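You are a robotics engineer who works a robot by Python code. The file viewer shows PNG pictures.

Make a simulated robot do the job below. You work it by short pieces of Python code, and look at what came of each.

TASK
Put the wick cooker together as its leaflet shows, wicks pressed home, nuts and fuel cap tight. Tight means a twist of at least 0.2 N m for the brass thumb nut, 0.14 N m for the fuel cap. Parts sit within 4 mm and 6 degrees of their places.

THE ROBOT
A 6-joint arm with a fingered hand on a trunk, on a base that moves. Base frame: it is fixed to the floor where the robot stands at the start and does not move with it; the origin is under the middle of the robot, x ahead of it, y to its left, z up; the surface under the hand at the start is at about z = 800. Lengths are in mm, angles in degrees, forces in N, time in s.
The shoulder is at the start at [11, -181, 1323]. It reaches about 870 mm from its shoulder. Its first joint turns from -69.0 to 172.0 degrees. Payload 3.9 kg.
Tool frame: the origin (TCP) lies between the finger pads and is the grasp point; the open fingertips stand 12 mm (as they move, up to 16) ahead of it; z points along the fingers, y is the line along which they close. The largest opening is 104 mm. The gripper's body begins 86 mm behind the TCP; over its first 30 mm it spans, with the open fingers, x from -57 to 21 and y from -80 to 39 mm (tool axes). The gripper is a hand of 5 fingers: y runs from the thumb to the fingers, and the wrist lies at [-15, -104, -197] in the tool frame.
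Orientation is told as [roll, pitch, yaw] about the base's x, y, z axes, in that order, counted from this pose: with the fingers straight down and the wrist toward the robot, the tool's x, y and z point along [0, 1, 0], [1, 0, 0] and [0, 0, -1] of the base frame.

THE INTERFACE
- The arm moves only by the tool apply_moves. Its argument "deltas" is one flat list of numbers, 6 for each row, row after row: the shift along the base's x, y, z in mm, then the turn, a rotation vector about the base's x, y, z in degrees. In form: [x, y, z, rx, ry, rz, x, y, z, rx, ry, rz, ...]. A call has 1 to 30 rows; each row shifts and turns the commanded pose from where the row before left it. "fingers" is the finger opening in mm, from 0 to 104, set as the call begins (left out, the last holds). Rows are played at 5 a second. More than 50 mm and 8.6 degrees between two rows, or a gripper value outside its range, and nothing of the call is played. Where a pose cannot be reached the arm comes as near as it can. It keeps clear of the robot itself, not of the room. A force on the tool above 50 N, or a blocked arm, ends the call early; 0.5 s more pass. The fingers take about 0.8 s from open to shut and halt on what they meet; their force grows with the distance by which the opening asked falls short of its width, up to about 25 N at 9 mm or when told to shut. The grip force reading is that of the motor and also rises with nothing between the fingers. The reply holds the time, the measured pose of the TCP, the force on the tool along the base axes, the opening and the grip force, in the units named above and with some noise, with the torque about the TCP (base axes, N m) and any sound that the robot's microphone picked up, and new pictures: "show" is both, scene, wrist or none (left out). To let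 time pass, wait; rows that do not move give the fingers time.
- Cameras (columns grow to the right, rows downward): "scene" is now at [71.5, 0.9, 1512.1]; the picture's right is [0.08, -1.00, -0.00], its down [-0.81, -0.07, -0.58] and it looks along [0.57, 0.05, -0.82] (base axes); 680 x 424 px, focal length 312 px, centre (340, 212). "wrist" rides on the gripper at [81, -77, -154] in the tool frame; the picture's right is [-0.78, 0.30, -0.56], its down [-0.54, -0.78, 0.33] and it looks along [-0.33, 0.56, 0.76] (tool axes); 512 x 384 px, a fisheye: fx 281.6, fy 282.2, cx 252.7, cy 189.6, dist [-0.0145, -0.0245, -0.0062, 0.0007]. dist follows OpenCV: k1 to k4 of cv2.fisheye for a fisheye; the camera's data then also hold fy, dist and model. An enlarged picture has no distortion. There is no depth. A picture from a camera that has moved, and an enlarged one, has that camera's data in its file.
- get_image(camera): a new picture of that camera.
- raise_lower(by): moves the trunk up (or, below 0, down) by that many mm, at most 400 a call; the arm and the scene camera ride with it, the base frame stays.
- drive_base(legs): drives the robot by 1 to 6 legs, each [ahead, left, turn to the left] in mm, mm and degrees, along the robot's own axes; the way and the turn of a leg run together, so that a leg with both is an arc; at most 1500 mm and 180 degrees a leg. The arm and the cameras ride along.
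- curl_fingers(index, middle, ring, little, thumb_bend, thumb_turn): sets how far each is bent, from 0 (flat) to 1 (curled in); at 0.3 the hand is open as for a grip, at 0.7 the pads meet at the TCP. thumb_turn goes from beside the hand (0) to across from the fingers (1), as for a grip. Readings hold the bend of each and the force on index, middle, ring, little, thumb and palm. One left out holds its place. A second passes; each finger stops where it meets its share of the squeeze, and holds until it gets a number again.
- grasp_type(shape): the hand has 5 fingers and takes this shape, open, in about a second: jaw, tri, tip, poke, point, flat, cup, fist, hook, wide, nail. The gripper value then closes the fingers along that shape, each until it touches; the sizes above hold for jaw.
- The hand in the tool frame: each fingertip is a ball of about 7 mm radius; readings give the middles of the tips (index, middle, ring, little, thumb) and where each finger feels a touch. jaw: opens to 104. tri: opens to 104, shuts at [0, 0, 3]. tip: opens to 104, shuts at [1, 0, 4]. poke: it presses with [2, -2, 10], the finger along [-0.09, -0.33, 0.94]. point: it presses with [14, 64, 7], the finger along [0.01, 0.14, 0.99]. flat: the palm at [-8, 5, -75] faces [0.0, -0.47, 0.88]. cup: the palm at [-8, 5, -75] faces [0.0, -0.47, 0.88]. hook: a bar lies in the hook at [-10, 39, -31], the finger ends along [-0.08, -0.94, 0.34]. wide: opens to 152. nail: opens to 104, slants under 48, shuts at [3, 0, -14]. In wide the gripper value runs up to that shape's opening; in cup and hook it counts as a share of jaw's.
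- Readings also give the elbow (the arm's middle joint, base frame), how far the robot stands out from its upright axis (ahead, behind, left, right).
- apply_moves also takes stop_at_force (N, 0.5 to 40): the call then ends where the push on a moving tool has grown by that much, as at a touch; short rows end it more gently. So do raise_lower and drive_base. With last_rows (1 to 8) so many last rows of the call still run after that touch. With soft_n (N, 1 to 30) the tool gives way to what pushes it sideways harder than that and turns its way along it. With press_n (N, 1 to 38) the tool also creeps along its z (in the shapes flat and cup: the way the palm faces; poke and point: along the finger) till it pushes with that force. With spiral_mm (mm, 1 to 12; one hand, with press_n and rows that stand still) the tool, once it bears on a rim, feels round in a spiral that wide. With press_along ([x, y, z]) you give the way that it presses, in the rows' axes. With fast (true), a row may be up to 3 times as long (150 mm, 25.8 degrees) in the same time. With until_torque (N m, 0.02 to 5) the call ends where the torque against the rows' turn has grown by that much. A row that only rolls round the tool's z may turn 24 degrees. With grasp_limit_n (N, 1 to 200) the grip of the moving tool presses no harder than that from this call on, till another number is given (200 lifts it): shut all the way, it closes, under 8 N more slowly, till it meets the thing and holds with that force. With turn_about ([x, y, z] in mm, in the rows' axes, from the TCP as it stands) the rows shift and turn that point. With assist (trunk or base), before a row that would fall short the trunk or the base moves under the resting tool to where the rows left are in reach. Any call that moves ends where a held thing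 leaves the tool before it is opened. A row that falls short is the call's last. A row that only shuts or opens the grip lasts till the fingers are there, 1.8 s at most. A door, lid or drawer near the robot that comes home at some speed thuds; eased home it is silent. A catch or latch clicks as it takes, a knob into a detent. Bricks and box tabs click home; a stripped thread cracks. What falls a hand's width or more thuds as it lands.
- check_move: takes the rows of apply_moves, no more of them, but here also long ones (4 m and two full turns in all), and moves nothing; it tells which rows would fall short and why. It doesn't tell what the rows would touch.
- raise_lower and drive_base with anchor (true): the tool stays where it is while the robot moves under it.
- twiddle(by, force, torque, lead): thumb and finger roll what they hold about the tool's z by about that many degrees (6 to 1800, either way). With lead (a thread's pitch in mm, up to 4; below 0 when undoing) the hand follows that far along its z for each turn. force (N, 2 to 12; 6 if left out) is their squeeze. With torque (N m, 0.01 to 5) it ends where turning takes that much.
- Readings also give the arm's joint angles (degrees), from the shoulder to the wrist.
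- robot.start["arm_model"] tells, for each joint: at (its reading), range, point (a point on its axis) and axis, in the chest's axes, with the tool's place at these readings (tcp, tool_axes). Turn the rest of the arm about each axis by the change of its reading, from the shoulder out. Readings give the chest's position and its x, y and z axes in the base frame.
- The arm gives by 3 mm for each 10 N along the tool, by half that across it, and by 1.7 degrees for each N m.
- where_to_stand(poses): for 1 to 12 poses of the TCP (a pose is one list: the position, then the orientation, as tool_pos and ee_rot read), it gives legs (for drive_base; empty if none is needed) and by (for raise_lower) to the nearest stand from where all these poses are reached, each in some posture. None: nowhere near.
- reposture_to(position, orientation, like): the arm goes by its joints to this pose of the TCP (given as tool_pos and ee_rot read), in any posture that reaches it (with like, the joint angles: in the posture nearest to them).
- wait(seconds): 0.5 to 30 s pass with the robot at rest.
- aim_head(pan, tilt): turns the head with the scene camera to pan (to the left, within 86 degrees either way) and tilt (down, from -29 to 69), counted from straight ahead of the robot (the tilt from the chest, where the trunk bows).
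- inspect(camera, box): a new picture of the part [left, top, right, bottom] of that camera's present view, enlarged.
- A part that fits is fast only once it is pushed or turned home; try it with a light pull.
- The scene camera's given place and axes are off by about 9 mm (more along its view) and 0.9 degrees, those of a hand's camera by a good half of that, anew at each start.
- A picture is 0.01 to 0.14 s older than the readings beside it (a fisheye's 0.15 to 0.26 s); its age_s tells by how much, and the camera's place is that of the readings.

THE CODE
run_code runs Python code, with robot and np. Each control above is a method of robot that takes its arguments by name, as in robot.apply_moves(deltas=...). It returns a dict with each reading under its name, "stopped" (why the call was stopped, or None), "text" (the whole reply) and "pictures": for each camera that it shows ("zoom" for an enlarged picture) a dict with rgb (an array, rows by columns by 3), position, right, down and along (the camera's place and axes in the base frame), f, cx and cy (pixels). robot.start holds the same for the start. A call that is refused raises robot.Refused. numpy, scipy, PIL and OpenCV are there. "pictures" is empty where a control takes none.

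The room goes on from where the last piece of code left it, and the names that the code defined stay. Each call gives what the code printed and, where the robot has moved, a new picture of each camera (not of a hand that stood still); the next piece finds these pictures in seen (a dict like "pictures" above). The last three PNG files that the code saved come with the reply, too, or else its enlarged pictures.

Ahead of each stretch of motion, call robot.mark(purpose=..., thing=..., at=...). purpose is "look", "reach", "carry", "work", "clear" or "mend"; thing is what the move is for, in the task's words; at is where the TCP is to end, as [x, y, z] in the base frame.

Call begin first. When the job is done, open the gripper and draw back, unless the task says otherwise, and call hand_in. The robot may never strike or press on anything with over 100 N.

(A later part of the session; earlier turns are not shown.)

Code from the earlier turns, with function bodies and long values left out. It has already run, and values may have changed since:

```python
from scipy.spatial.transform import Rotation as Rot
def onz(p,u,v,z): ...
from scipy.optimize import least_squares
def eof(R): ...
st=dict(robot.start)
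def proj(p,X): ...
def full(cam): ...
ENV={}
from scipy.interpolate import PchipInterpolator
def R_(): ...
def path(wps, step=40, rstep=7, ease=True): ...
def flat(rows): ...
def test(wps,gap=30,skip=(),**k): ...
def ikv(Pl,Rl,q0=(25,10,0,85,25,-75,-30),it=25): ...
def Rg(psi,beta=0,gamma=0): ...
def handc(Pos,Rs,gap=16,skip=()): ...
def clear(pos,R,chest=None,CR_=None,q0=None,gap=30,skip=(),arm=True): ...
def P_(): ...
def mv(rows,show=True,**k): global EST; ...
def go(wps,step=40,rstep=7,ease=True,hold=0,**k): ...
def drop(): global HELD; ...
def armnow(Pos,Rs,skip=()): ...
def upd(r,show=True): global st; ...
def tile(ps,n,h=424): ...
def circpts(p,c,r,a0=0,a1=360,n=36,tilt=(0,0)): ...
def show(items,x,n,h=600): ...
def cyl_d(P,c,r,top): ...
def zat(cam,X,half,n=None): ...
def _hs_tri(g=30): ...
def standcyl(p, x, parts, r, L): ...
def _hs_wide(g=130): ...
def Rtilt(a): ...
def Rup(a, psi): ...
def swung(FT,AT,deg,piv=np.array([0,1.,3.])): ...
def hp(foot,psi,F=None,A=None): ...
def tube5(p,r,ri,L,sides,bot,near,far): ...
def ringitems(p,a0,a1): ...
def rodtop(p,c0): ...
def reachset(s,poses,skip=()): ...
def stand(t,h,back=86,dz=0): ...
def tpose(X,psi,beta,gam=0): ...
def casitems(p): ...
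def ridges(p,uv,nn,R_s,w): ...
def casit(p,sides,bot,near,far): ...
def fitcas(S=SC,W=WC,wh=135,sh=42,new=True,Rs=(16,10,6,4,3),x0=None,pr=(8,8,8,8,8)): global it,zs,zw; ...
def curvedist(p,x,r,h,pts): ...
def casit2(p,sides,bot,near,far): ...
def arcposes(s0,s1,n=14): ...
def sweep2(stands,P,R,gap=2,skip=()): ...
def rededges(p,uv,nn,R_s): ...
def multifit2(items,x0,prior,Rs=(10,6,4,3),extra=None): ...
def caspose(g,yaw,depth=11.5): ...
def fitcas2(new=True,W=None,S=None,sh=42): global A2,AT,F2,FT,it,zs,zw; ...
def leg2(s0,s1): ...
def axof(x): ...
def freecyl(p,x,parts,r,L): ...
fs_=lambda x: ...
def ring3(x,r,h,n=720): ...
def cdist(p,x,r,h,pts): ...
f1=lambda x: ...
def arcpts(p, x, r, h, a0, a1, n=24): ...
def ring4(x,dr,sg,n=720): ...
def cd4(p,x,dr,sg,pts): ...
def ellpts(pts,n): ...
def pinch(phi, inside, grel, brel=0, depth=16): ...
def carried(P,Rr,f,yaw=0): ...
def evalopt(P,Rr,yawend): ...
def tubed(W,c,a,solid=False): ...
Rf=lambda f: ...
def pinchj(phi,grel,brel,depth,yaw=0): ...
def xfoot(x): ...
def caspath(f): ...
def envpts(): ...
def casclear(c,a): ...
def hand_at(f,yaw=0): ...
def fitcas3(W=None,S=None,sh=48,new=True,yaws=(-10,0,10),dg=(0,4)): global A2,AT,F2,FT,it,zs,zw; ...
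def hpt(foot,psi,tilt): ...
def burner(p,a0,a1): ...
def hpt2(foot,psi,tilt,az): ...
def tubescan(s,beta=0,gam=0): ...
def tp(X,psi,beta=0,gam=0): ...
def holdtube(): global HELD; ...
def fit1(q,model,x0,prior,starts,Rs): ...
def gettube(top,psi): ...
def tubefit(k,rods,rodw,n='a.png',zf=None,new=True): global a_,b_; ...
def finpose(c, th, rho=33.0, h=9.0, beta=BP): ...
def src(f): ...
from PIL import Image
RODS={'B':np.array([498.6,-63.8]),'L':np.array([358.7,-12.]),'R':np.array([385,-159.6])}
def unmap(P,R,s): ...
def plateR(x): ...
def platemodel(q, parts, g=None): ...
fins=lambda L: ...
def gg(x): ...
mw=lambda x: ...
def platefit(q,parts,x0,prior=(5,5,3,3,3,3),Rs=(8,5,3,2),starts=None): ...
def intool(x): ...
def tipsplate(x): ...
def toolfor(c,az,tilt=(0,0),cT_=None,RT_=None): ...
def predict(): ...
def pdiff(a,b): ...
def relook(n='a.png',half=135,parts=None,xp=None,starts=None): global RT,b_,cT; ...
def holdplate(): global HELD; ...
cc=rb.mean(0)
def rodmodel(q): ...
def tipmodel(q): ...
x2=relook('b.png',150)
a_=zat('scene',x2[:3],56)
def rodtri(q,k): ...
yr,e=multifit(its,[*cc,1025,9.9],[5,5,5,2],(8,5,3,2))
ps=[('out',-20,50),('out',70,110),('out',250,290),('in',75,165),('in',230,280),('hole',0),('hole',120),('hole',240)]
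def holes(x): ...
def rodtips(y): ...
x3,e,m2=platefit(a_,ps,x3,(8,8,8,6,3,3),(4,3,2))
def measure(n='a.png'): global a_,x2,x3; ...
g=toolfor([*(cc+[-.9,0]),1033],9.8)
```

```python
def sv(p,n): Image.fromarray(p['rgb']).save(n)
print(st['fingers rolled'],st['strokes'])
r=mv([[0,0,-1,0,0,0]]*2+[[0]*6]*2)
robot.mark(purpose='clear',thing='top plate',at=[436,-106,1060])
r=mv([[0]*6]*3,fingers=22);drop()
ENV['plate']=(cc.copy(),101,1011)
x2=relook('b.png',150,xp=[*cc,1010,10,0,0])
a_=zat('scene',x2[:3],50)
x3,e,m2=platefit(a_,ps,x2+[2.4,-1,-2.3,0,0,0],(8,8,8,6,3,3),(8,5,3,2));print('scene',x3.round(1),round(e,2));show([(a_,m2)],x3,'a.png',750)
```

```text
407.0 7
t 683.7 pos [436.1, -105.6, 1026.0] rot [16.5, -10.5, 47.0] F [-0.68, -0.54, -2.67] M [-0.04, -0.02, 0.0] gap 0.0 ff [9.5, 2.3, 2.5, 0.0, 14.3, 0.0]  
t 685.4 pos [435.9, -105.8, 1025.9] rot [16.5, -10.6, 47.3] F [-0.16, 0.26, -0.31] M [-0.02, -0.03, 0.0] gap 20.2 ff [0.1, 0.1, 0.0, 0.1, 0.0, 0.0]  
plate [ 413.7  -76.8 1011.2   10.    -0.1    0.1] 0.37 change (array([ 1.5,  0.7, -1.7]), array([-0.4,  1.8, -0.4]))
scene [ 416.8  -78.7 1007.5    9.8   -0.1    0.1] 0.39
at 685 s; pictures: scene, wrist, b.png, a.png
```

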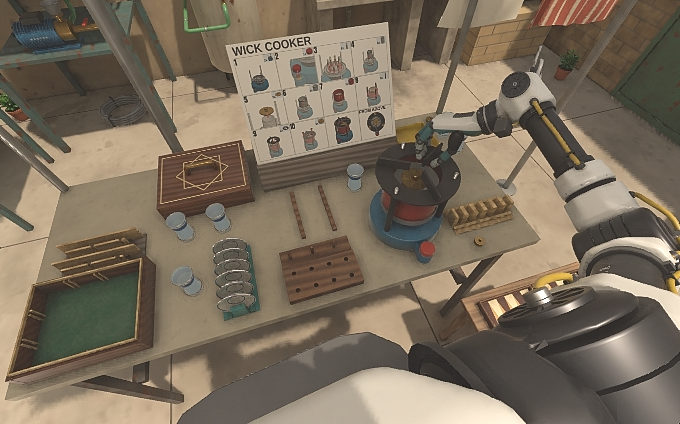

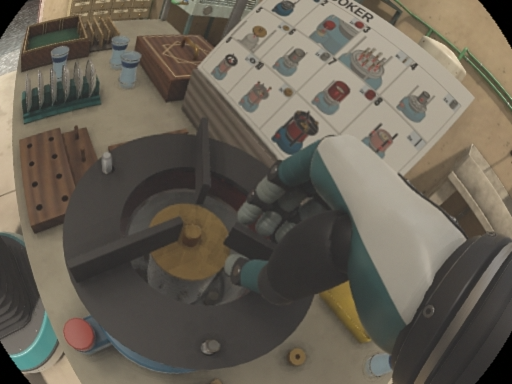

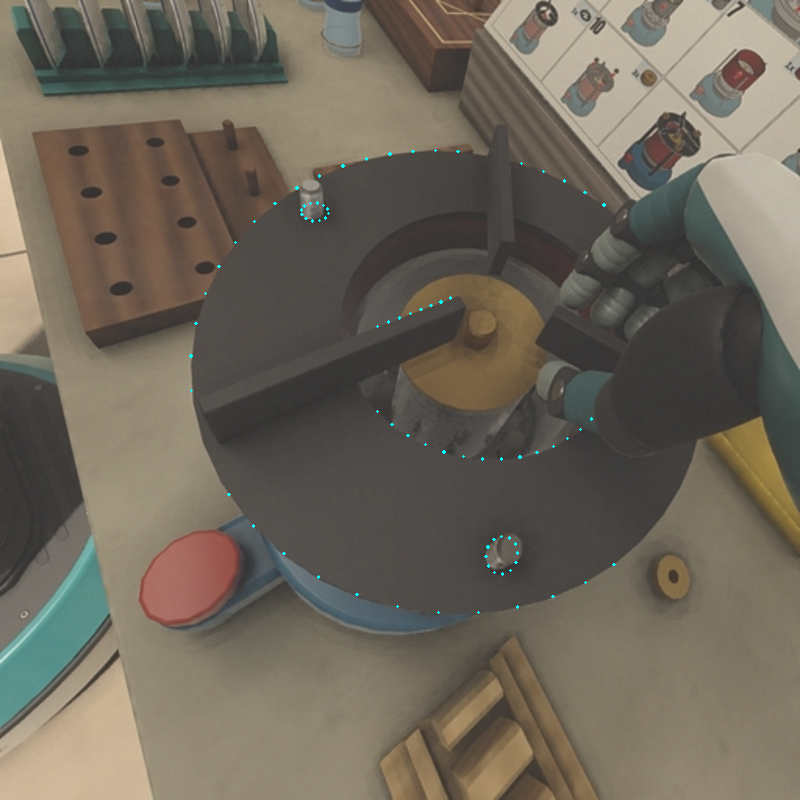

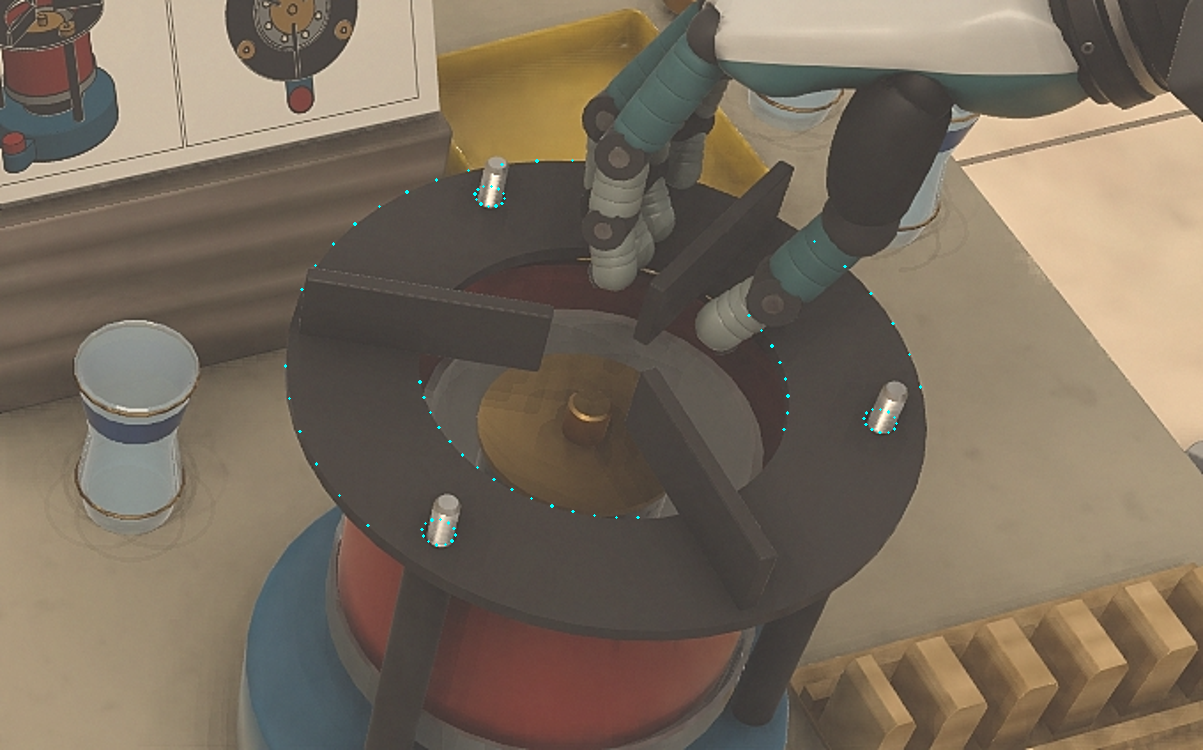

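```python
def nutmodel(q,g=None,zt=None):
    # x: cx, cy, top z, R, h, bore r
    def m(x):
        c=[x[0],x[1],x[2]]
        u1,n1=circpts(q,c,x[3],n=28);u2,n2=circpts(q,c,x[5],n=10);u3,n3=standcyl(q,[x[0],x[1],x[2]-x[4],0,0],[('arc',0,-70,70)],x[3],10)
        return np.r_[u1,u2,u3],np.r_[n1,n2,n3]
    return m
n1s=zat('scene',[312,-267,808],8);n2w=zat('wrist',[550,-226,808],18);n1w=full('wrist');print(proj(n1w,[312,-267,808]),proj(n1w,[840,-286,808]))
n3s=zat('scene',[840,-286,808],12)
tile([n1s,n2w,n3s],'a.png',480)
```

```text
[162.1 448.1] [408.3 306.2]
at 685 s; pictures: none, as the robot has not moved
```

View /workdir/runs/start0/a.png

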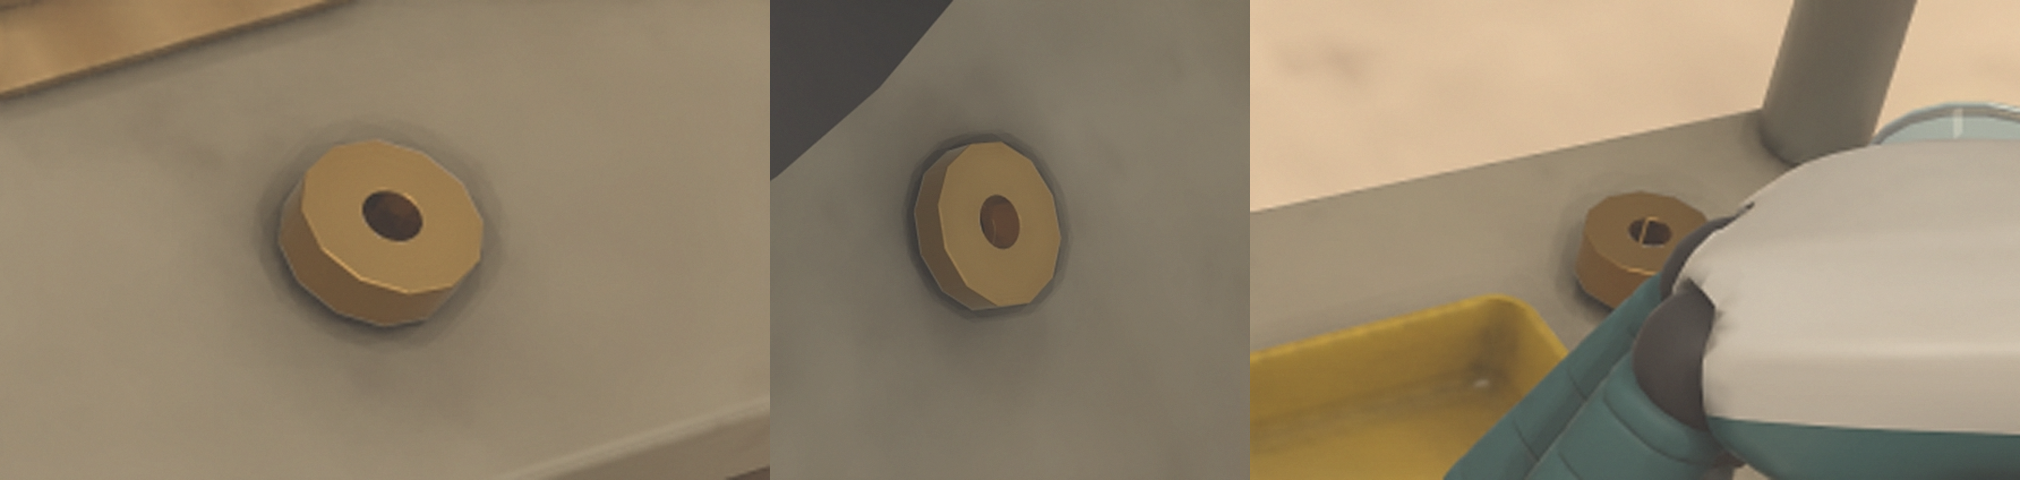

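```python
out=[]
for q,c in((n1s,(312,-267)),(n2w,(550,-226))):
    m0=nutmodel(q);m=(lambda m0:lambda x:m0([x[0],x[1],800.3+x[3],x[2],x[3],x[4]]))(m0)
    x,e=fit1(q,m,[*c,13,11,4.3],[8,8,3,3,2],[[a,b,0,0,0] for a in(-3,0,3) for b in(-3,0,3)],(14,8,5,3));print(x.round(2),round(e,2));out.append((q,(lambda m,x:lambda _:m(x))(m,x)))
show(out,0,'a.png',500)
S=(*st['robot x, y, heading'],30)
psis=np.arange(-90,181,10)
for k,c in RODS.items():
    mm,Q=reachset(S,[(np.r_[c,1025],Rg(p)) for p in psis],skip=('plate',));print(k,[(int(p),int(m)) for p,m in zip(psis,mm) if m>-20])
mm,Q=reachset(S,[(np.r_[312,-267,813],Rg(p)) for p in psis]);print('nut1',[(int(p),int(m)) for p,m in zip(psis,mm) if m>-20])
print(robot.start['arm_model'])
```

```text
[ 315.6 -268.4   13.2   10.     4.4] 0.37
[ 549.2 -224.7   13.3   10.2    4.4] 0.35
B [(-90, 3), (-80, 6), (-70, 10), (-60, 13), (-50, 16), (-40, 19), (-30, 22), (-20, 25), (-10, 28), (0, 30), (10, 33), (20, 34), (30, 34), (40, 32), (50, 28), (60, 23), (70, 17), (80, 11), (90, 5), (100, 2)]
L [(-70, -2), (-60, 1), (-50, 4), (-40, 7), (-30, 9), (-20, 6), (-10, 3), (0, 2), (10, 1), (20, 2), (30, 4), (40, 6), (50, 8), (60, 12), (70, 16), (80, 20), (90, 21), (100, 11), (110, 2)]
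R [(-70, 0), (-60, 5), (-50, 13), (-40, 14), (-30, 2), (60, -10), (70, 2), (80, 10), (90, 16), (100, 6), (110, -2)]
nut1 [(-90, -19), (-80, 0), (-70, 19), (-60, 38), (-50, 33), (-40, 25), (-30, 17), (-20, 9), (-10, 3), (0, 0), (10, -1), (20, 1), (30, 10), (40, 18), (50, 20), (60, 22), (70, 17), (80, 2)]
{'at': [-1.52, 69.21, 0.0, 122.46, 51.96, -67.76, 32.75], 'range': [[-66.0, 170.0], [-23.0, 147.0], [0.0, 0.0], [2.0, 144.0], [-164.0, 164.0], [-115.0, 115.0], [-172.0, 172.0]], 'point': [[39.8, -106.5, 1.5], [39.8, -176.2, 1.7], [38.9, -269.2, -33.1], [66.5, -486.1, -115.3], [164.6, -460.9, -108.4], [366.1, -409.2, -53.6], [399.4, -409.4, -97.5]], 'axis': [[0.0, -1.0, 0.0038], [-0.9997, 0.0001, 0.0263], [0.0, 0.0, 0.0], [0.0246, -0.3514, 0.9359], [0.8485, 0.5024, 0.1663], [0.4315, -0.8387, 0.3322], [0.6047, -0.0044, -0.7965]], 'slides': [False, False, False, False, False, False, False], 'tcp': [471.3, -395.3, -250.6], 'tool_axes': [[-0.0007, 1.0, -0.006], [1.0, 0.0007, 0.0036], [0.0036, -0.006, -1.0]]}
at 685 s; pictures: a.png
```

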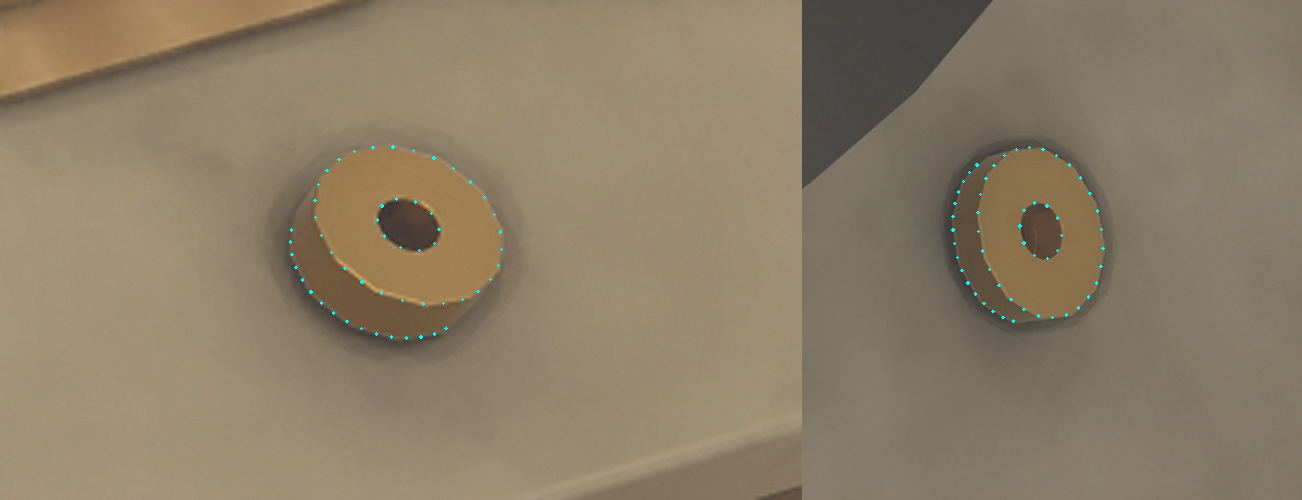

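```python
_hs=_hs_tri
ENV['plate']=(cc.copy(),101,1011)
for i,a in enumerate((70,190,310)):
    ENV['fin%d'%i]=(cc+58.5*np.array([np.cos(np.radians(a)),np.sin(np.radians(a))]),(38,2.5,a),1036)
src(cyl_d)
n1=np.array([313.5,-267.5]);ENV['nut1']=(n1,13.5,810.5)
for p in range(-70,131,10):
    c,q,e=clear(np.r_[n1,812],Rg(p),gap=36,skip=('nut1',));print(p,c,q.round(0),round(e,1))
q=zat('scene',[360,-280,820],32)
t9=np.radians(9.7);B=[[395+a*np.cos(t9)-b*np.sin(t9),-295+a*np.sin(t9)+b*np.cos(t9),z] for z in(800.3,855) for a,b in((-50,-105),(-50,105),(50,105),(50,-105))]
show([(q,lambda _:(proj(q,np.concatenate([np.linspace(B[i],B[j],30) for i,j in((0,1),(1,2),(2,3),(3,0),(4,5),(5,6),(6,7),(7,4))])),0))],0,'a.png',700)
```

```text
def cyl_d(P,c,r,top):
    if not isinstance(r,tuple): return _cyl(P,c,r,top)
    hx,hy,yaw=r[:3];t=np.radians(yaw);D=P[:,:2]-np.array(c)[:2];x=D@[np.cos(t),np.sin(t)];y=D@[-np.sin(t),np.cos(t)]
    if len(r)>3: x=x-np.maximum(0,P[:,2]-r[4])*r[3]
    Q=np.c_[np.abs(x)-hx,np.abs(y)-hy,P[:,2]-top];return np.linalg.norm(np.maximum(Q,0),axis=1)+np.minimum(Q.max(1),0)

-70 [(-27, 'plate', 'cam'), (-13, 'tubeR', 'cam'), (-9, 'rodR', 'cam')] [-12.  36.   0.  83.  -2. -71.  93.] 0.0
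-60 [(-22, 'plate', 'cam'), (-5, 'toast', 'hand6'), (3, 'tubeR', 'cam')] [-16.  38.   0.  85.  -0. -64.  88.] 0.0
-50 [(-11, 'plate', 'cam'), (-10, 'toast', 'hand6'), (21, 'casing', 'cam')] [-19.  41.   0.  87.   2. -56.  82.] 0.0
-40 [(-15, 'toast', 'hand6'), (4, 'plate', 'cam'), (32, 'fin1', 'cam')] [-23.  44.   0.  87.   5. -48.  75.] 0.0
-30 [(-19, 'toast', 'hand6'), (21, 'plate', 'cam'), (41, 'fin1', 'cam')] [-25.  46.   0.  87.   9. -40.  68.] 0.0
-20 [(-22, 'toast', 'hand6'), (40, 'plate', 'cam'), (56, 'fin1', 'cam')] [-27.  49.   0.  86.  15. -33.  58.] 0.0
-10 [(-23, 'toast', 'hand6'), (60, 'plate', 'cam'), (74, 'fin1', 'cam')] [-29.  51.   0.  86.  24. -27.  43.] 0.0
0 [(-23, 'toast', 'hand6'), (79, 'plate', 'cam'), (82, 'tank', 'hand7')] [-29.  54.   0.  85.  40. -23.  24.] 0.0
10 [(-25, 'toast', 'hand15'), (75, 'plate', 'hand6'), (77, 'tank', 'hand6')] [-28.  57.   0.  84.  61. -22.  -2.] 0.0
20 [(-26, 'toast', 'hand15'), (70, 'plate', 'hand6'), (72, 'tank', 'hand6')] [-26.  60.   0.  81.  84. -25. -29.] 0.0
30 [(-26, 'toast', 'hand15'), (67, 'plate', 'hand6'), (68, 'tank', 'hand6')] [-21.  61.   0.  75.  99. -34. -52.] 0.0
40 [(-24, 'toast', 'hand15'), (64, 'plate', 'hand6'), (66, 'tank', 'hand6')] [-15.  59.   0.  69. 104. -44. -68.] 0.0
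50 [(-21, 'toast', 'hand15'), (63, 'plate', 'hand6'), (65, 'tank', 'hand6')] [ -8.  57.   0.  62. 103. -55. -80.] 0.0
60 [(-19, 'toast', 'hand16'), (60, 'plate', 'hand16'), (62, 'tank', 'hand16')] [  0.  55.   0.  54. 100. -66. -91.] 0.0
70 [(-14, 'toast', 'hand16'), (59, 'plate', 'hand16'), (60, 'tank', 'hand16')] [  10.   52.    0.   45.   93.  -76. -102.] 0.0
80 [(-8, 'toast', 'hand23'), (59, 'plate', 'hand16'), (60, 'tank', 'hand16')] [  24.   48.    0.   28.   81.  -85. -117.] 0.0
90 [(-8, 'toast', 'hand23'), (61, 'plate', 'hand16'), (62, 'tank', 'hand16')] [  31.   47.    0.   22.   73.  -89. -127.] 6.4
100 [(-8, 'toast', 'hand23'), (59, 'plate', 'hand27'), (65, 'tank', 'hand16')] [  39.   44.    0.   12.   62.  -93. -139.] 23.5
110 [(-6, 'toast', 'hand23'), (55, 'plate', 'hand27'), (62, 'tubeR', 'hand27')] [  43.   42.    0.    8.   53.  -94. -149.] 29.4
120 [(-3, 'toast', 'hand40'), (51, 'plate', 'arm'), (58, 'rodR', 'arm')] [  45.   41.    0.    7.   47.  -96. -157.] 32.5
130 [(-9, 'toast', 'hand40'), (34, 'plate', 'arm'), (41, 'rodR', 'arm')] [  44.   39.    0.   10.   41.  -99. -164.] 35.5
at 685 s; pictures: a.png
```

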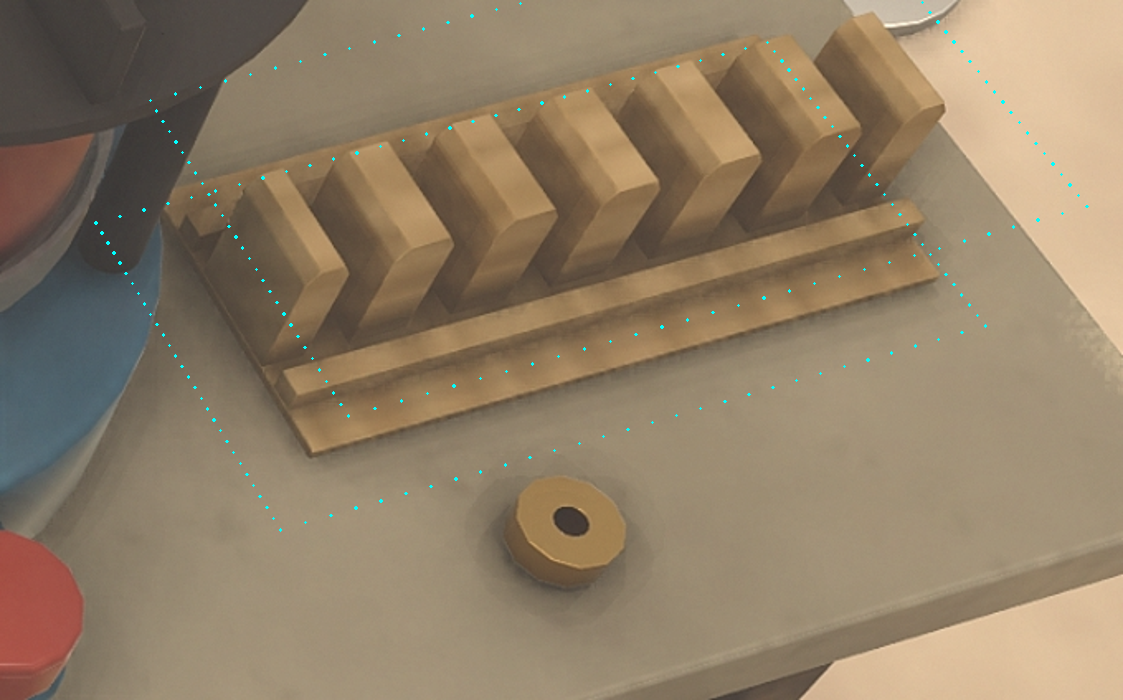

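```python
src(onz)
s=q['rgb'].shape[0]/700
Rt=np.array([[np.cos(t9),np.sin(t9)],[-np.sin(t9),np.cos(t9)]])
def loc(u,v,z): X=onz(q,u*s,v*s,z);return np.round(Rt@(np.array(X)[:2]-[315.6,-268.4]),1)
print('base FL',loc(312,456,800.3),'FR',loc(938,279,800.3),'BL',loc(168,192,803),'BR',loc(755,36,803))
for z in (835,845,855): print(z,'div1 front',loc(345,268,z),'back',loc(280,170,z),'div7 front',loc(943,105,z),'back',loc(866,13,z))
print('rail',loc(290,375,811),loc(910,200,811),'div foot',loc(275,362,803),loc(365,342,803))
```

```text
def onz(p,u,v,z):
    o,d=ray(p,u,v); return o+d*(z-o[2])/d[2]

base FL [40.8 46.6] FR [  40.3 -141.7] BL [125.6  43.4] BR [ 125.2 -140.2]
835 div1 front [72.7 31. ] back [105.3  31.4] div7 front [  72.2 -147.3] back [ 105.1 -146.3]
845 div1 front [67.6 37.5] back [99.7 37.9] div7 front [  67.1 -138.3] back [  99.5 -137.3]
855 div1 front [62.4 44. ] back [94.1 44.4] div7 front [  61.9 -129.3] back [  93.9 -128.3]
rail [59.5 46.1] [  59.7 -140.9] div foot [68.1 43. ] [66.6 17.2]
at 685 s; pictures: none, as the robot has not moved
```

```python
ct=n1+Rt.T@[83,-47.5]
ENV['toast']=(ct,(22,95,9.7),853);ENV['toastb']=(ct,(43,95,9.7),806);ENV['toastr']=(ct,(26,95,9.7),813)
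for p in range(-50,91,10):
    c,q_,e=clear(np.r_[n1,812],Rg(p),gap=38,skip=('nut1',));print(p,c,q_.round(0),round(e,1))
# tripod centre for a 26.5 nut
for g in (22,24,26):
    T=np.array([[7,g/2+7.7],[-8.5,g/2+7.7],[0,-g/2-7.7]]);s_=least_squares(lambda c:np.linalg.norm(T-c[:2],axis=1)-c[2],[0,0,20]);print(g,s_.x.round(1))
```

```text
-50 [(-11, 'plate', 'cam'), (12, 'toastb', 'hand1'), (21, 'casing', 'cam')] [-19.  41.   0.  87.   2. -56.  82.] 0.0
-40 [(4, 'plate', 'cam'), (9, 'toastb', 'hand1'), (20, 'toast', 'hand6')] [-23.  44.   0.  87.   5. -48.  75.] 0.0
-30 [(7, 'toastb', 'hand1'), (16, 'toast', 'hand6'), (19, 'toastr', 'hand3')] [-25.  46.   0.  87.   9. -40.  68.] 0.0
-20 [(5, 'toastb', 'hand1'), (13, 'toast', 'hand6'), (16, 'toastr', 'hand3')] [-27.  49.   0.  86.  15. -33.  58.] 0.0
-10 [(4, 'toastb', 'hand1'), (11, 'toast', 'hand6'), (15, 'toastr', 'hand3')] [-29.  51.   0.  86.  24. -27.  43.] 0.0
0 [(4, 'toastb', 'hand1'), (9, 'toast', 'hand16'), (15, 'toastr', 'hand3')] [-29.  54.   0.  85.  40. -23.  24.] 0.0
10 [(4, 'toastb', 'hand11'), (7, 'toast', 'hand16'), (13, 'toastr', 'hand13')] [-28.  57.   0.  84.  61. -22.  -2.] 0.0
20 [(3, 'toastb', 'hand11'), (6, 'toast', 'hand16'), (12, 'toastr', 'hand13')] [-26.  60.   0.  81.  84. -25. -29.] 0.0
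30 [(3, 'toastb', 'hand11'), (6, 'toast', 'hand16'), (12, 'toastr', 'hand13')] [-21.  61.   0.  75.  99. -34. -52.] 0.0
40 [(4, 'toastb', 'hand11'), (8, 'toast', 'hand16'), (14, 'toastr', 'hand13')] [-15.  59.   0.  69. 104. -44. -68.] 0.0
50 [(5, 'toastb', 'hand11'), (11, 'toast', 'hand16'), (16, 'toastr', 'hand13')] [ -8.  57.   0.  62. 103. -55. -80.] 0.0
60 [(8, 'toastb', 'hand11'), (14, 'toast', 'hand30'), (19, 'toastr', 'hand13')] [  0.  55.   0.  54. 100. -66. -91.] 0.0
70 [(11, 'toastb', 'hand11'), (12, 'toast', 'hand30'), (24, 'toastr', 'hand13')] [  10.   52.    0.   45.   93.  -76. -102.] 0.0
80 [(11, 'toast', 'hand30'), (15, 'toastb', 'hand11'), (29, 'toastr', 'hand13')] [  24.   48.    0.   28.   81.  -85. -117.] 0.0
90 [(11, 'toast', 'hand30'), (19, 'toastb', 'hand11'), (35, 'toastr', 'hand13')] [  31.   47.    0.   22.   73.  -89. -127.] 6.4
22 [-0.7  0.8 19.5]
24 [-0.7  0.8 20.5]
26 [-0.8  0.7 21.4]
at 685 s; pictures: none, as the robot has not moved
```

```python
PNUT=np.array([-.7,.8,3.5])
def npose(c,z,psi): Rr=Rg(psi);return np.r_[c,z]-Rr@[PNUT[0],PNUT[1],0],Rr
_hs=_hs_wide
g=npose(n1,886,62)
w=[(P_()+[-1,-2,30],None),([405,-160,1068],Rg(52,8,-4)),([340,-240,1010],Rg(59,2,-1)),g]
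ok,c=test(w,gap=22,step=36,skip=('fin2','plate'));print(test(w[1:],gap=22,step=36))
_hs=_hs_tri;print(clear(*g,gap=104)[0])
if ok and c>8:
    robot.mark(purpose='reach',thing='brass thumb nut',at=[*map(float,n1),812.])
    go(w,step=36,show=False);upd(robot.grasp_type(shape='tri'))
    q=zat('wrist',[*n1,808],24)
    m0=nutmodel(q);m=lambda x:m0([x[0],x[1],810.4,13.25,10.1,4.4])
    x,e=fit1(q,m,n1,[8,8],[[a,b] for a in(-3,0,3) for b in(-3,0,3)],(14,8,5,3));print(x.round(2),round(e,2));show([(q,m)],x,'a.png',500)
```

```text
11 rows; would fall short: row 5, 6, 7 (row 5: the arm can't take that pose from this posture; short by 33.0 mm and 2.0 degrees; another posture of the arm reaches the last pose; with assist the robot looks for a place from which the rows are in reach) ; clear [(26, 'rodR', 'hand0'), (29, 'fin0', 'hand0'), (31, 'rodR', 'hand40'), (36, 'fin1', 'hand40')] q [-15.  70.   0.  71. 115. -60. -84.]
11 rows; would fall short: row 4, 5, 6, 7 (row 4: the arm can't take that pose from this posture; short by 6.0 mm and 1.0 degrees; another posture of the arm reaches the last pose; with assist the robot looks for a place from which the rows are in reach) ; clear [(-2, 'fin2', 'hand0'), (14, 'plate', 'hand40'), (15, 'fin2', 'hand20'), (25, 'rodR', 'hand0')] q [-15.  70.   0.  71. 115. -60. -84.]
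(False, -2)
[(27, 'toast', 'hand10'), (40, 'plate', 'hand13'), (49, 'tubeR', 'hand13')]
at 685 s; pictures: scene, wrist
```

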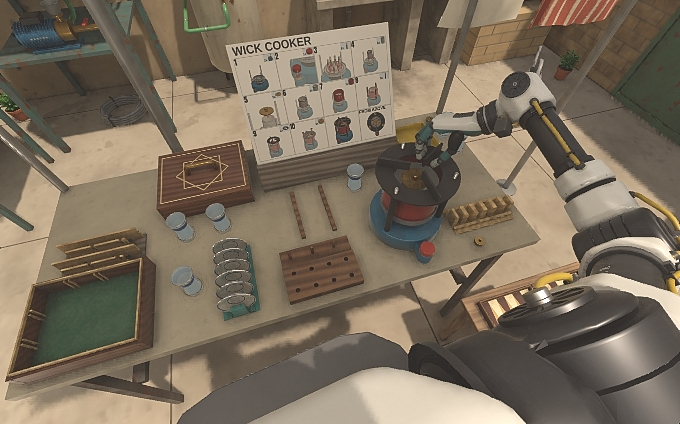

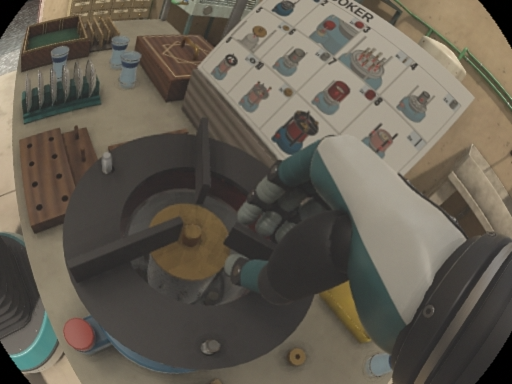

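```python
_hs=_hs_wide
def qs(w,**k):
    rows,poses=path(w,**k);q=st['joint angles']
    for p,R in poses:
        c,q,e=clear(p,R,q0=q,gap=22);print(p.round(),eof(R).round(),q.round(),round(e,1),c[0])
qs(w,step=36)
print(robot.check_move(deltas=flat(path(w,step=36)[0]))['text'][:900])
```

```text
[ 436. -106. 1044.] [ 17. -11.  47.] [ 15.  60.   0.  83. 100. -73. -37.] 0.0 (8, 'fin2', 'hand40')
[ 426. -125. 1064.] [14. -8. 49.] [ 12.  66.   0.  86. 103. -72. -37.] 0.0 (17, 'fin2', 'hand20')
[ 409. -154. 1068.] [ 9. -4. 52.] [  5.  75.   0.  89. 108. -67. -41.] 0.0 (31, 'rodR', 'hand40')
[ 389. -182. 1063.] [ 6. -3. 54.] [-11.  90.   0.  88. 126. -55. -54.] 0.0 (29, 'rodR', 'hand0')
[ 369. -207. 1048.] [ 4. -2. 56.] [-24.  99.   0.  82. 145. -52. -71.] 6.3 (26, 'rodR', 'hand0')
[ 351. -228. 1028.] [ 3. -1. 58.] [-29.  99.   0.  78. 150. -53. -80.] 10.8 (36, 'plate', 'hand2')
[ 336. -244. 1001.] [ 2. -1. 59.] [-35. 100.   0.  75. 156. -52. -89.] 9.7 (42, 'plate', 'hand6')
[ 325. -256.  971.] [ 1. -0. 61.] [-41. 100.   0.  73. 162. -49. -98.] 3.0 (51, 'plate', 'hand6')
[ 318. -263.  938.] [ 0. -0. 61.] [-27.  85.   0.  76. 135. -52. -86.] 0.0 (62, 'plate', 'hand6')
[ 313. -267.  903.] [ 0. -0. 62.] [-18.  74.   0.  73. 121. -57. -84.] 0.0 (50, 'toast', 'hand20')
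[ 313. -268.  886.] [ 0.  0. 62.] [-15.  70.   0.  71. 115. -60. -84.] 0.0 (36, 'toast', 'hand20')
would fall short: row 5, 6, 7 (row 5: the arm can't take that pose from this posture; short by 33.0 mm and 2.0 degrees; another posture of the arm reaches the last pose; with assist the robot looks for a place from which the rows are in reach)
fingertips at the last pose, as now bent (base frame): [[315.0, -249.0, 883.0], [331.0, -257.0, 883.0], [345.0, -265.0, 886.0], [359.0, -270.0, 900.0], [303.0, -284.0, 884.0]]
at 685 s; pictures: scene, wrist
```

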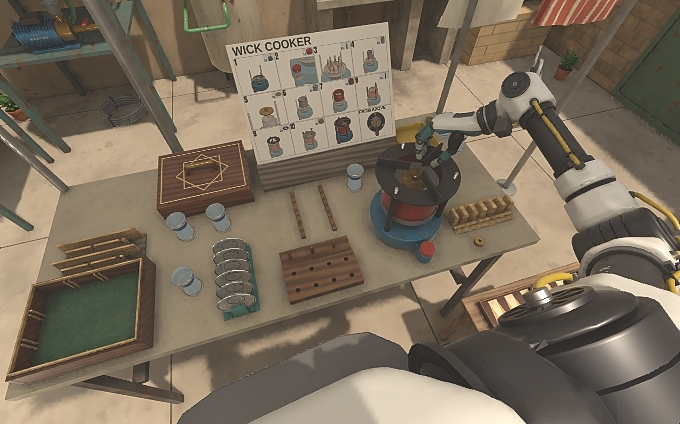

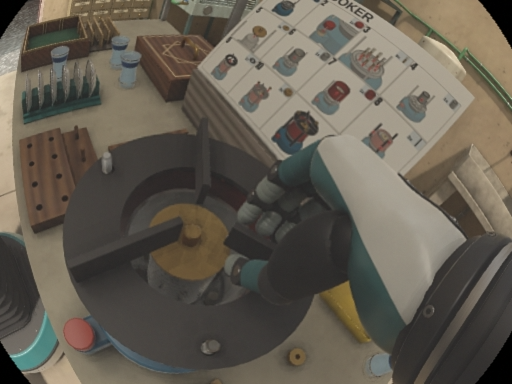

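```python
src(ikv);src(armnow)
def plan2(goal,Rgoal,gap=22,want=18,skip=(),up0=0,up1=0,q2max=70,iters=900,vias=None,verbose=True):
    from scipy.optimize import minimize
    p0=P_();Ra=Rot.from_matrix(R_());goal=np.array(goal,float);rg=(Rot.from_matrix(Rgoal)*Ra.inv()).as_rotvec(degrees=True)
    pre=[np.r_[p0,0,0,0]]+([np.r_[p0+[0,0,up0],0,0,0]] if up0 else []);post=([np.r_[goal+[0,0,up1],rg]] if up1 else [])+[np.r_[goal,rg]]
    def build(x): return np.array(pre+list(x.reshape(-1,6))+post)
    def samp(V,n=30):
        seg=np.maximum(np.linalg.norm(np.diff(V[:,:3],axis=0),axis=1)/36,np.linalg.norm(np.diff(V[:,3:],axis=0),axis=1)/7)+1e-6;s=np.r_[0,np.cumsum(seg)]
        U=PchipInterpolator(s,V)(np.linspace(0,s[-1],n));return U[:,:3],(Rot.from_rotvec(U[:,3:],degrees=True)*Ra).as_matrix(),s[-1]
    c0=handc(p0[None],R_()[None],gap,skip)[0];c1=handc(goal[None],Rgoal[None],gap,skip)[0]
    def cost(x,info=False):
        V=build(x);P,Rs,L=samp(V);d=handc(P,Rs,gap,skip)
        free=~(((np.linalg.norm((P-p0)[:,:2],axis=1)<.5)&(P[:,2]<=p0[2]+up0))|((np.linalg.norm((P-goal)[:,:2],axis=1)<.5)&(P[:,2]<=goal[2]+up1)))
        need=np.minimum(want,np.minimum(max(c0,0)+.25*np.linalg.norm(P-p0,axis=1),max(c1,0)+.25*np.linalg.norm(P-goal,axis=1)));v=np.maximum(0,need-d)*free
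        da,e,Q,b=armnow(P[::2],Rs[::2],skip)
        c=L+.6*v.max()+.03*v.sum()+.3*np.maximum(0,20-da).max()+.5*e.max()+.1*np.maximum(0,-b).max()+.3*np.maximum(0,np.abs(Q[:,5])-108).max()+.3*np.maximum(0,25-np.abs(Q[:,5])).max()+.3*np.maximum(0,Q[:,1]-q2max).max()+.012*np.abs(np.diff(Q,axis=0)).sum()+.3*np.maximum(0,Q[:,3]-130).max()+.3*np.maximum(0,25-Q[:,3]).max()
        if info: return dict(L=round(L,1),hand=round(d[free].min()),arm=round(da.min()),e=round(e.max(),1),q2=round(Q[:,1].max()),q5=(round(Q[:,5].min()),round(Q[:,5].max())),body=round(b.min()))
        return c
    a,b=pre[-1],post[0];cand=[];rng=np.random.default_rng(1)
    if vias is None:
        zt=max(a[2],b[2])
        for i in range(160):
            x=np.array([a+(b-a)*.33,a+(b-a)*.67]);x[:,2]+=(zt-x[:,2])*rng.uniform(.2,1)+rng.uniform(0,25);x[:,:2]+=rng.normal(0,30,2);x[:,3:]+=rng.normal(0,10,3);cand.append((cost(x.ravel()),x.ravel()))
    else:
        x=np.array([np.r_[p,(Rot.from_matrix(R)*Ra.inv()).as_rotvec(degrees=True)] for p,R in vias]).ravel();cand=[(cost(x),x)]
    cand.sort(key=lambda t:t[0]);out=[]
    for c,x in cand[:2]:
        sc=np.tile([18,18,18,7,7,7],len(x)//6);s=minimize(cost,x,method='Nelder-Mead',options=dict(maxfev=iters,adaptive=True,initial_simplex=np.r_[x[None],x+np.diag(sc)]));out.append((s.fun,s.x))
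    c,x=min(out,key=lambda t:t[0]);V=build(x)
    w=[(v[:3],(Rot.from_rotvec(v[3:],degrees=True)*Ra).as_matrix()) for v in V[1:]]
    if verbose: print(round(c,1),cost(x,True),[(p.round().tolist(),eof(R).round().tolist()) for p,R in w])
    return w
import time;t0=time.time()
g=npose(n1,886,66)
w=plan2(*g,gap=22,up0=22,iters=500);print(time.time()-t0);print(test(w,gap=22,step=36,skip=('fin2',)));qs(w,step=36)
```

```text
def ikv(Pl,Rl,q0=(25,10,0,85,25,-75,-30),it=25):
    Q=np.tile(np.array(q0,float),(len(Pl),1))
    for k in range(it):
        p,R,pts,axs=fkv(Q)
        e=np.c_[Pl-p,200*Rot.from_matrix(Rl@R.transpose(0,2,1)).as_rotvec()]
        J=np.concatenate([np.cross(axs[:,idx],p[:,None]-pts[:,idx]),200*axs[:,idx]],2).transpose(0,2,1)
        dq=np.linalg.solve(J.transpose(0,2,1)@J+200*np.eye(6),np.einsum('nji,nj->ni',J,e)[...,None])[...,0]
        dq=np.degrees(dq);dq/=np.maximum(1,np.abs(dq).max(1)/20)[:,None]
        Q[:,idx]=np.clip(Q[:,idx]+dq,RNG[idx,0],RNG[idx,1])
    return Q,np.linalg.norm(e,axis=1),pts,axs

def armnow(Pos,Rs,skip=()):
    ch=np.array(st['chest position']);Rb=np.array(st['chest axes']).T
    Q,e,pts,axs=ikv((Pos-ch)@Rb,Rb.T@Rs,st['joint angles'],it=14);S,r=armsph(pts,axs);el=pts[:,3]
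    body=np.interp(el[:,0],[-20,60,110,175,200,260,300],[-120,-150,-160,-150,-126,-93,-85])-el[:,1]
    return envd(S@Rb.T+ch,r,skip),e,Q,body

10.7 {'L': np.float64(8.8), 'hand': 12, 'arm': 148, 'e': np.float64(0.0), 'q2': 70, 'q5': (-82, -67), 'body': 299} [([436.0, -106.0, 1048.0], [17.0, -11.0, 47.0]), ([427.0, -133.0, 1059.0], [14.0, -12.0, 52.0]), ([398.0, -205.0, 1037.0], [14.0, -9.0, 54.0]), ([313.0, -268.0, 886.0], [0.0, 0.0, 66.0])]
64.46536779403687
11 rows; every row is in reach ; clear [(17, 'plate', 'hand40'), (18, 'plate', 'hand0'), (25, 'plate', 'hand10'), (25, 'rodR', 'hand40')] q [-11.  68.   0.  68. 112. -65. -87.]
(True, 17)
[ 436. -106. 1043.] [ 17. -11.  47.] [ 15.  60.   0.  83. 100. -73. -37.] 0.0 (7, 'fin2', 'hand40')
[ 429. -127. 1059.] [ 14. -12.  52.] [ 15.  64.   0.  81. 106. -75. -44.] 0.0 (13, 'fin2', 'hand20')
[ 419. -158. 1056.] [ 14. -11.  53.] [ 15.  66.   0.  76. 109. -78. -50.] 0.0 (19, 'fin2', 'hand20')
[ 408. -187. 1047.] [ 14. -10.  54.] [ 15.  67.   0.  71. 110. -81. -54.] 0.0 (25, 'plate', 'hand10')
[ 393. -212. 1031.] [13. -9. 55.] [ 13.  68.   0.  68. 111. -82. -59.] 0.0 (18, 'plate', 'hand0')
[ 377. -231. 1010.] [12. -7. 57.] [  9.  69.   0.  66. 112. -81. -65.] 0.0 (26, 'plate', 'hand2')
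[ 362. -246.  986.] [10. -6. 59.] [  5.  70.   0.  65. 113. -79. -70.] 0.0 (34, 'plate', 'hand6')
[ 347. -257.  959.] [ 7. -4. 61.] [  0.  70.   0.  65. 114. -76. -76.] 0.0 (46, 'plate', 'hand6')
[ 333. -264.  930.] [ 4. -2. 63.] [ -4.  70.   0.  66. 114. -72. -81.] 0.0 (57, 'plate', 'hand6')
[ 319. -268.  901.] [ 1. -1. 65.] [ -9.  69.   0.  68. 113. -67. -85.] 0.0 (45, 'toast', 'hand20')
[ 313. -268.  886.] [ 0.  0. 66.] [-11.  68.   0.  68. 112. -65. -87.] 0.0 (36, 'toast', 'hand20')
at 685 s; pictures: scene, wrist
```

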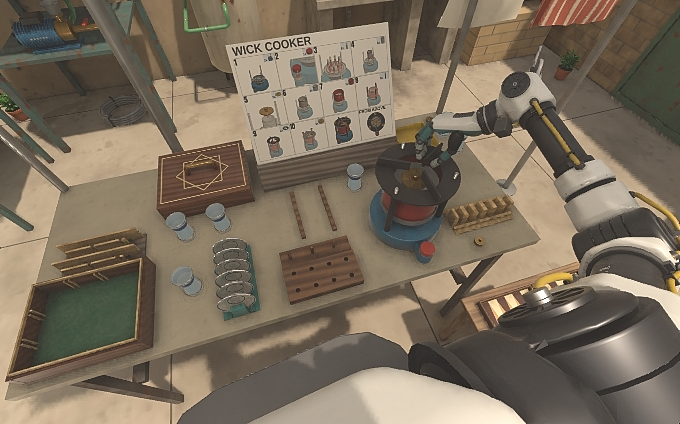

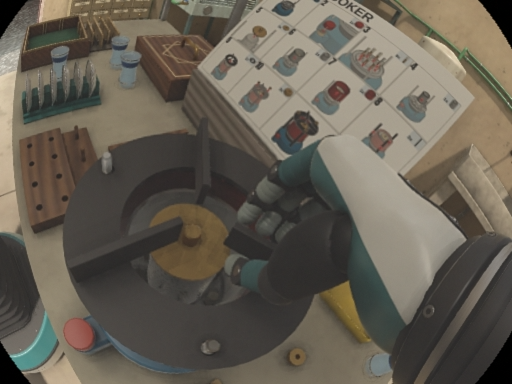

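```python
w=[(w[0][0]+[0,0,6],w[0][1]),(w[1][0]+[0,0,6],w[1][1]),(w[2][0]+[0,0,5],w[2][1]),w[3]]
ok,c=test(w,gap=22,step=32,skip=('fin2',))
def nutfit(q,c,zt=810.4,n='a.png'):
    m0=nutmodel(q);m=lambda x:m0([x[0],x[1],zt,13.25,10.1,4.4])
    x,e=fit1(q,m,c,[8,8],[[a,b] for a in(-3,0,3) for b in(-3,0,3)],(14,8,5,3));print(q['cam'],x.round(2),round(e,2));show([(q,m)],x,n,500);return x
if ok and c>8:
    robot.mark(purpose='reach',thing='brass thumb nut',at=[*map(float,n1),812.])
    go(w,step=32,show=False);upd(robot.grasp_type(shape='tri'));_hs=_hs_tri
    q=zat('wrist',[*n1,808],24);xn=nutfit(q,n1)
```

```text
12 rows; every row is in reach ; clear [(16, 'plate', 'hand40'), (22, 'plate', 'hand0'), (25, 'plate', 'hand10'), (27, 'rodR', 'hand0')] q [-11.  68.   0.  68. 112. -65. -87.]
t 689.2 pos [311.1, -267.7, 885.4] rot [-0.1, 0.1, 65.8] F [-0.3, -0.3, -0.1] M [-0.01, -0.05, -0.04] gap 97.7 ff [0.0, 0.0, 0.1, 0.0, 0.1, 0.0]  
wrist [ 315.4 -264.9] 0.83
at 690 s; pictures: scene, wrist, a.png
```

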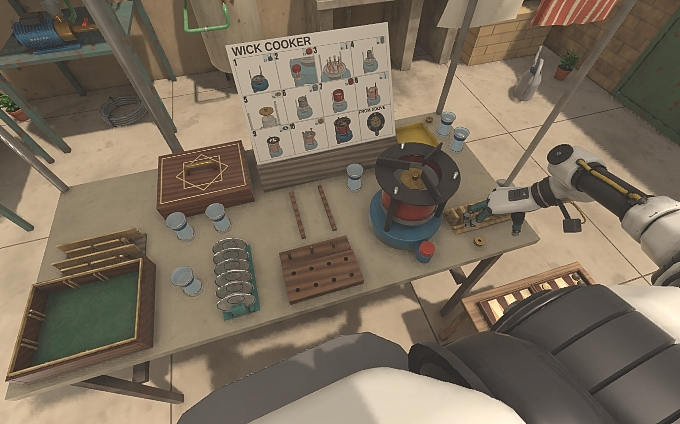

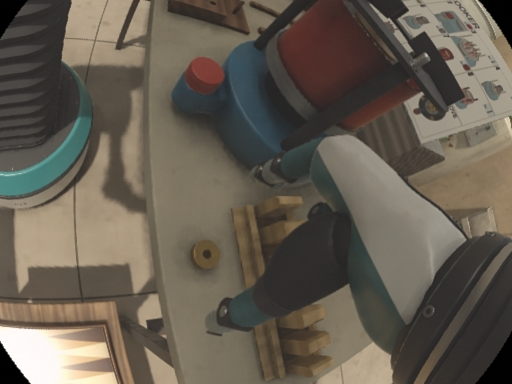

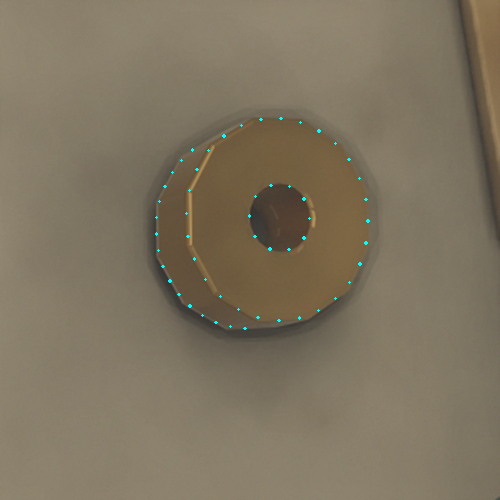

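```python
def polymodel(q):
    # x: cx,cy,top z,phase (az of a flat's normal), tilt x, tilt y
    def m(x):
        Rm=plateR(x);Q=[];T=[]
        for a in np.radians(np.arange(12)*30):
            for s in(-2,0,2): Q.append([13*np.cos(a)-s*np.sin(a),13*np.sin(a)+s*np.cos(a),0]);T.append([-np.sin(a),np.cos(a),0])
            Q.append([4.4*np.cos(a),4.4*np.sin(a),0]);T.append([-np.sin(a),np.cos(a),0])
        Q=np.array(Q)@Rm.T+np.array(x[:3]);T=np.array(T)@Rm.T;uv=proj(q,Q);tg=proj(q,Q+.2*T)-uv;nn=np.c_[tg[:,1],-tg[:,0]];return uv,nn/np.linalg.norm(nn,axis=1)[:,None]
    return m
def nutphase(q,c,zt=810.4,n='a.png'):
    m=polymodel(q);x,e=fit1(q,m,[*c,zt,0,0,0],[3,3,.1,30,.1,.1],[[0,0,0,a,0,0] for a in(0,8,15,22)],(6,4,3));show([(q,m)],x,n,500);print('poly',x.round(1),round(e,2));return x
xp_=nutphase(q,xn);ph=xp_[3]%30
psi=min([ph+30*k for k in range(1,4)],key=lambda a:abs(a-64));print(psi)
psi=float(np.clip(psi,54,72))
g=npose(xp_[:2],823,psi);w=[g];ok,c=test(w,gap=36,step=16,skip=('nut1',))
if ok and c>4:
    go(w,step=16,hold=2,fingers=36)
    print(np.round(st['fingertips'],1).tolist())
    q=zat('wrist',[*xn,808],34);xn2=nutphase(q,xp_[:2],n='b.png');print('nut in tool',(R_().T@(xn2[:3]-P_())).round(1))
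```

```text
poly [ 315.7 -264.9  810.4   31.2    0.    -0. ] 1.11
61.19997525436167
5 rows; every row is in reach ; clear [(13, 'toastb', 'hand10'), (15, 'toast', 'hand16'), (23, 'toast', 'hand14'), (24, 'toastr', 'hand12')] q [ -1.  56.   0.  57. 101. -66. -89.]
t 693.5 pos [315.1, -265.3, 822.7] rot [0.0, -0.3, 61.6] F [0.22, -0.2, -0.15] M [0.01, -0.01, -0.02] gap 35.3 ff [0.0, 0.0, 0.1, 0.0, 0.0, 0.0]  
[[9.2, 24.0, 4.2], [-9.4, 24.5, 4.2], [-25.2, -7.1, -54.7], [-36.8, -8.0, -62.0], [-0.2, -25.6, 3.0]]
poly [ 317.1 -264.8  810.4    0.6    0.    -0.9] 0.85
nut in tool [-1.7  1.4 12.4]
at 694 s; pictures: scene, wrist, a.png, b.png
```

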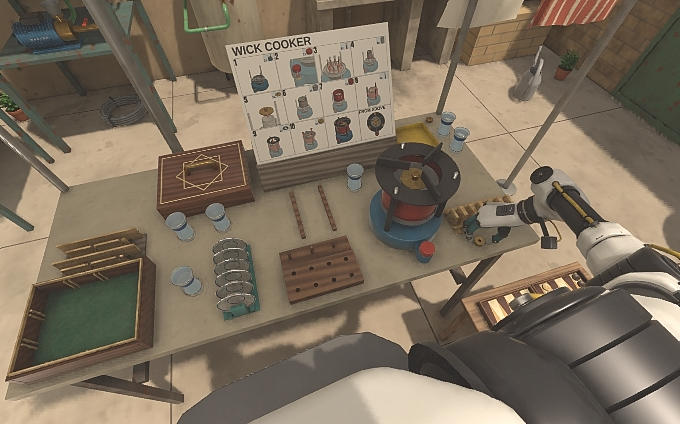

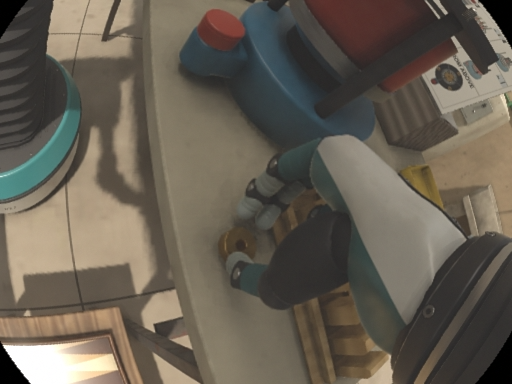

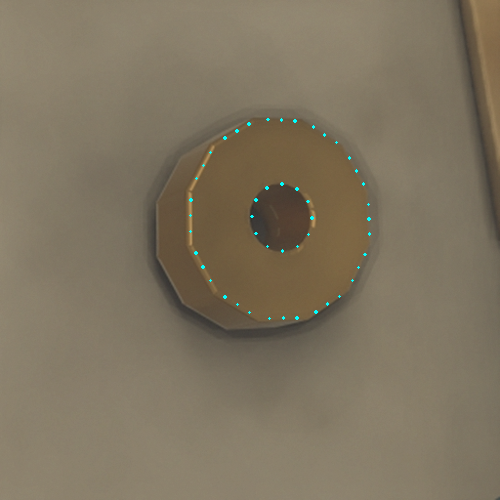

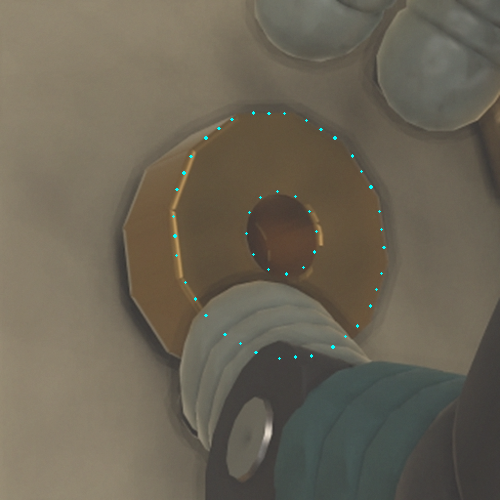

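```python
r=mv([[.5,0,-3,0,0,0],[.4,0,-3,0,0,0]]+[[0,0,-1.2,0,0,0]]*7,stop_at_force=2.5)
print(np.round(st['fingertips'],1).tolist(),r.get('touch'))
```

```text
t 695.8 pos [314.0, -265.3, 812.7] rot [0.0, -0.3, 61.6] F [0.2, -1.4, 2.3] M [-0.06, 0.06, -0.03] gap 34.4 ff [0.1, 0.1, 0.0, 0.0, 2.4, 0.0] STOP stopped in row 9: the force on the tool changed by as much as was aske 
[[9.1, 24.7, 4.3], [-9.1, 24.9, 4.2], [-25.2, -7.1, -54.7], [-36.8, -8.0, -62.0], [-0.4, -26.3, 3.0]] [None, None, None, None, [4.0, -29.3, 12.0]]
at 696 s; pictures: scene, wrist
```

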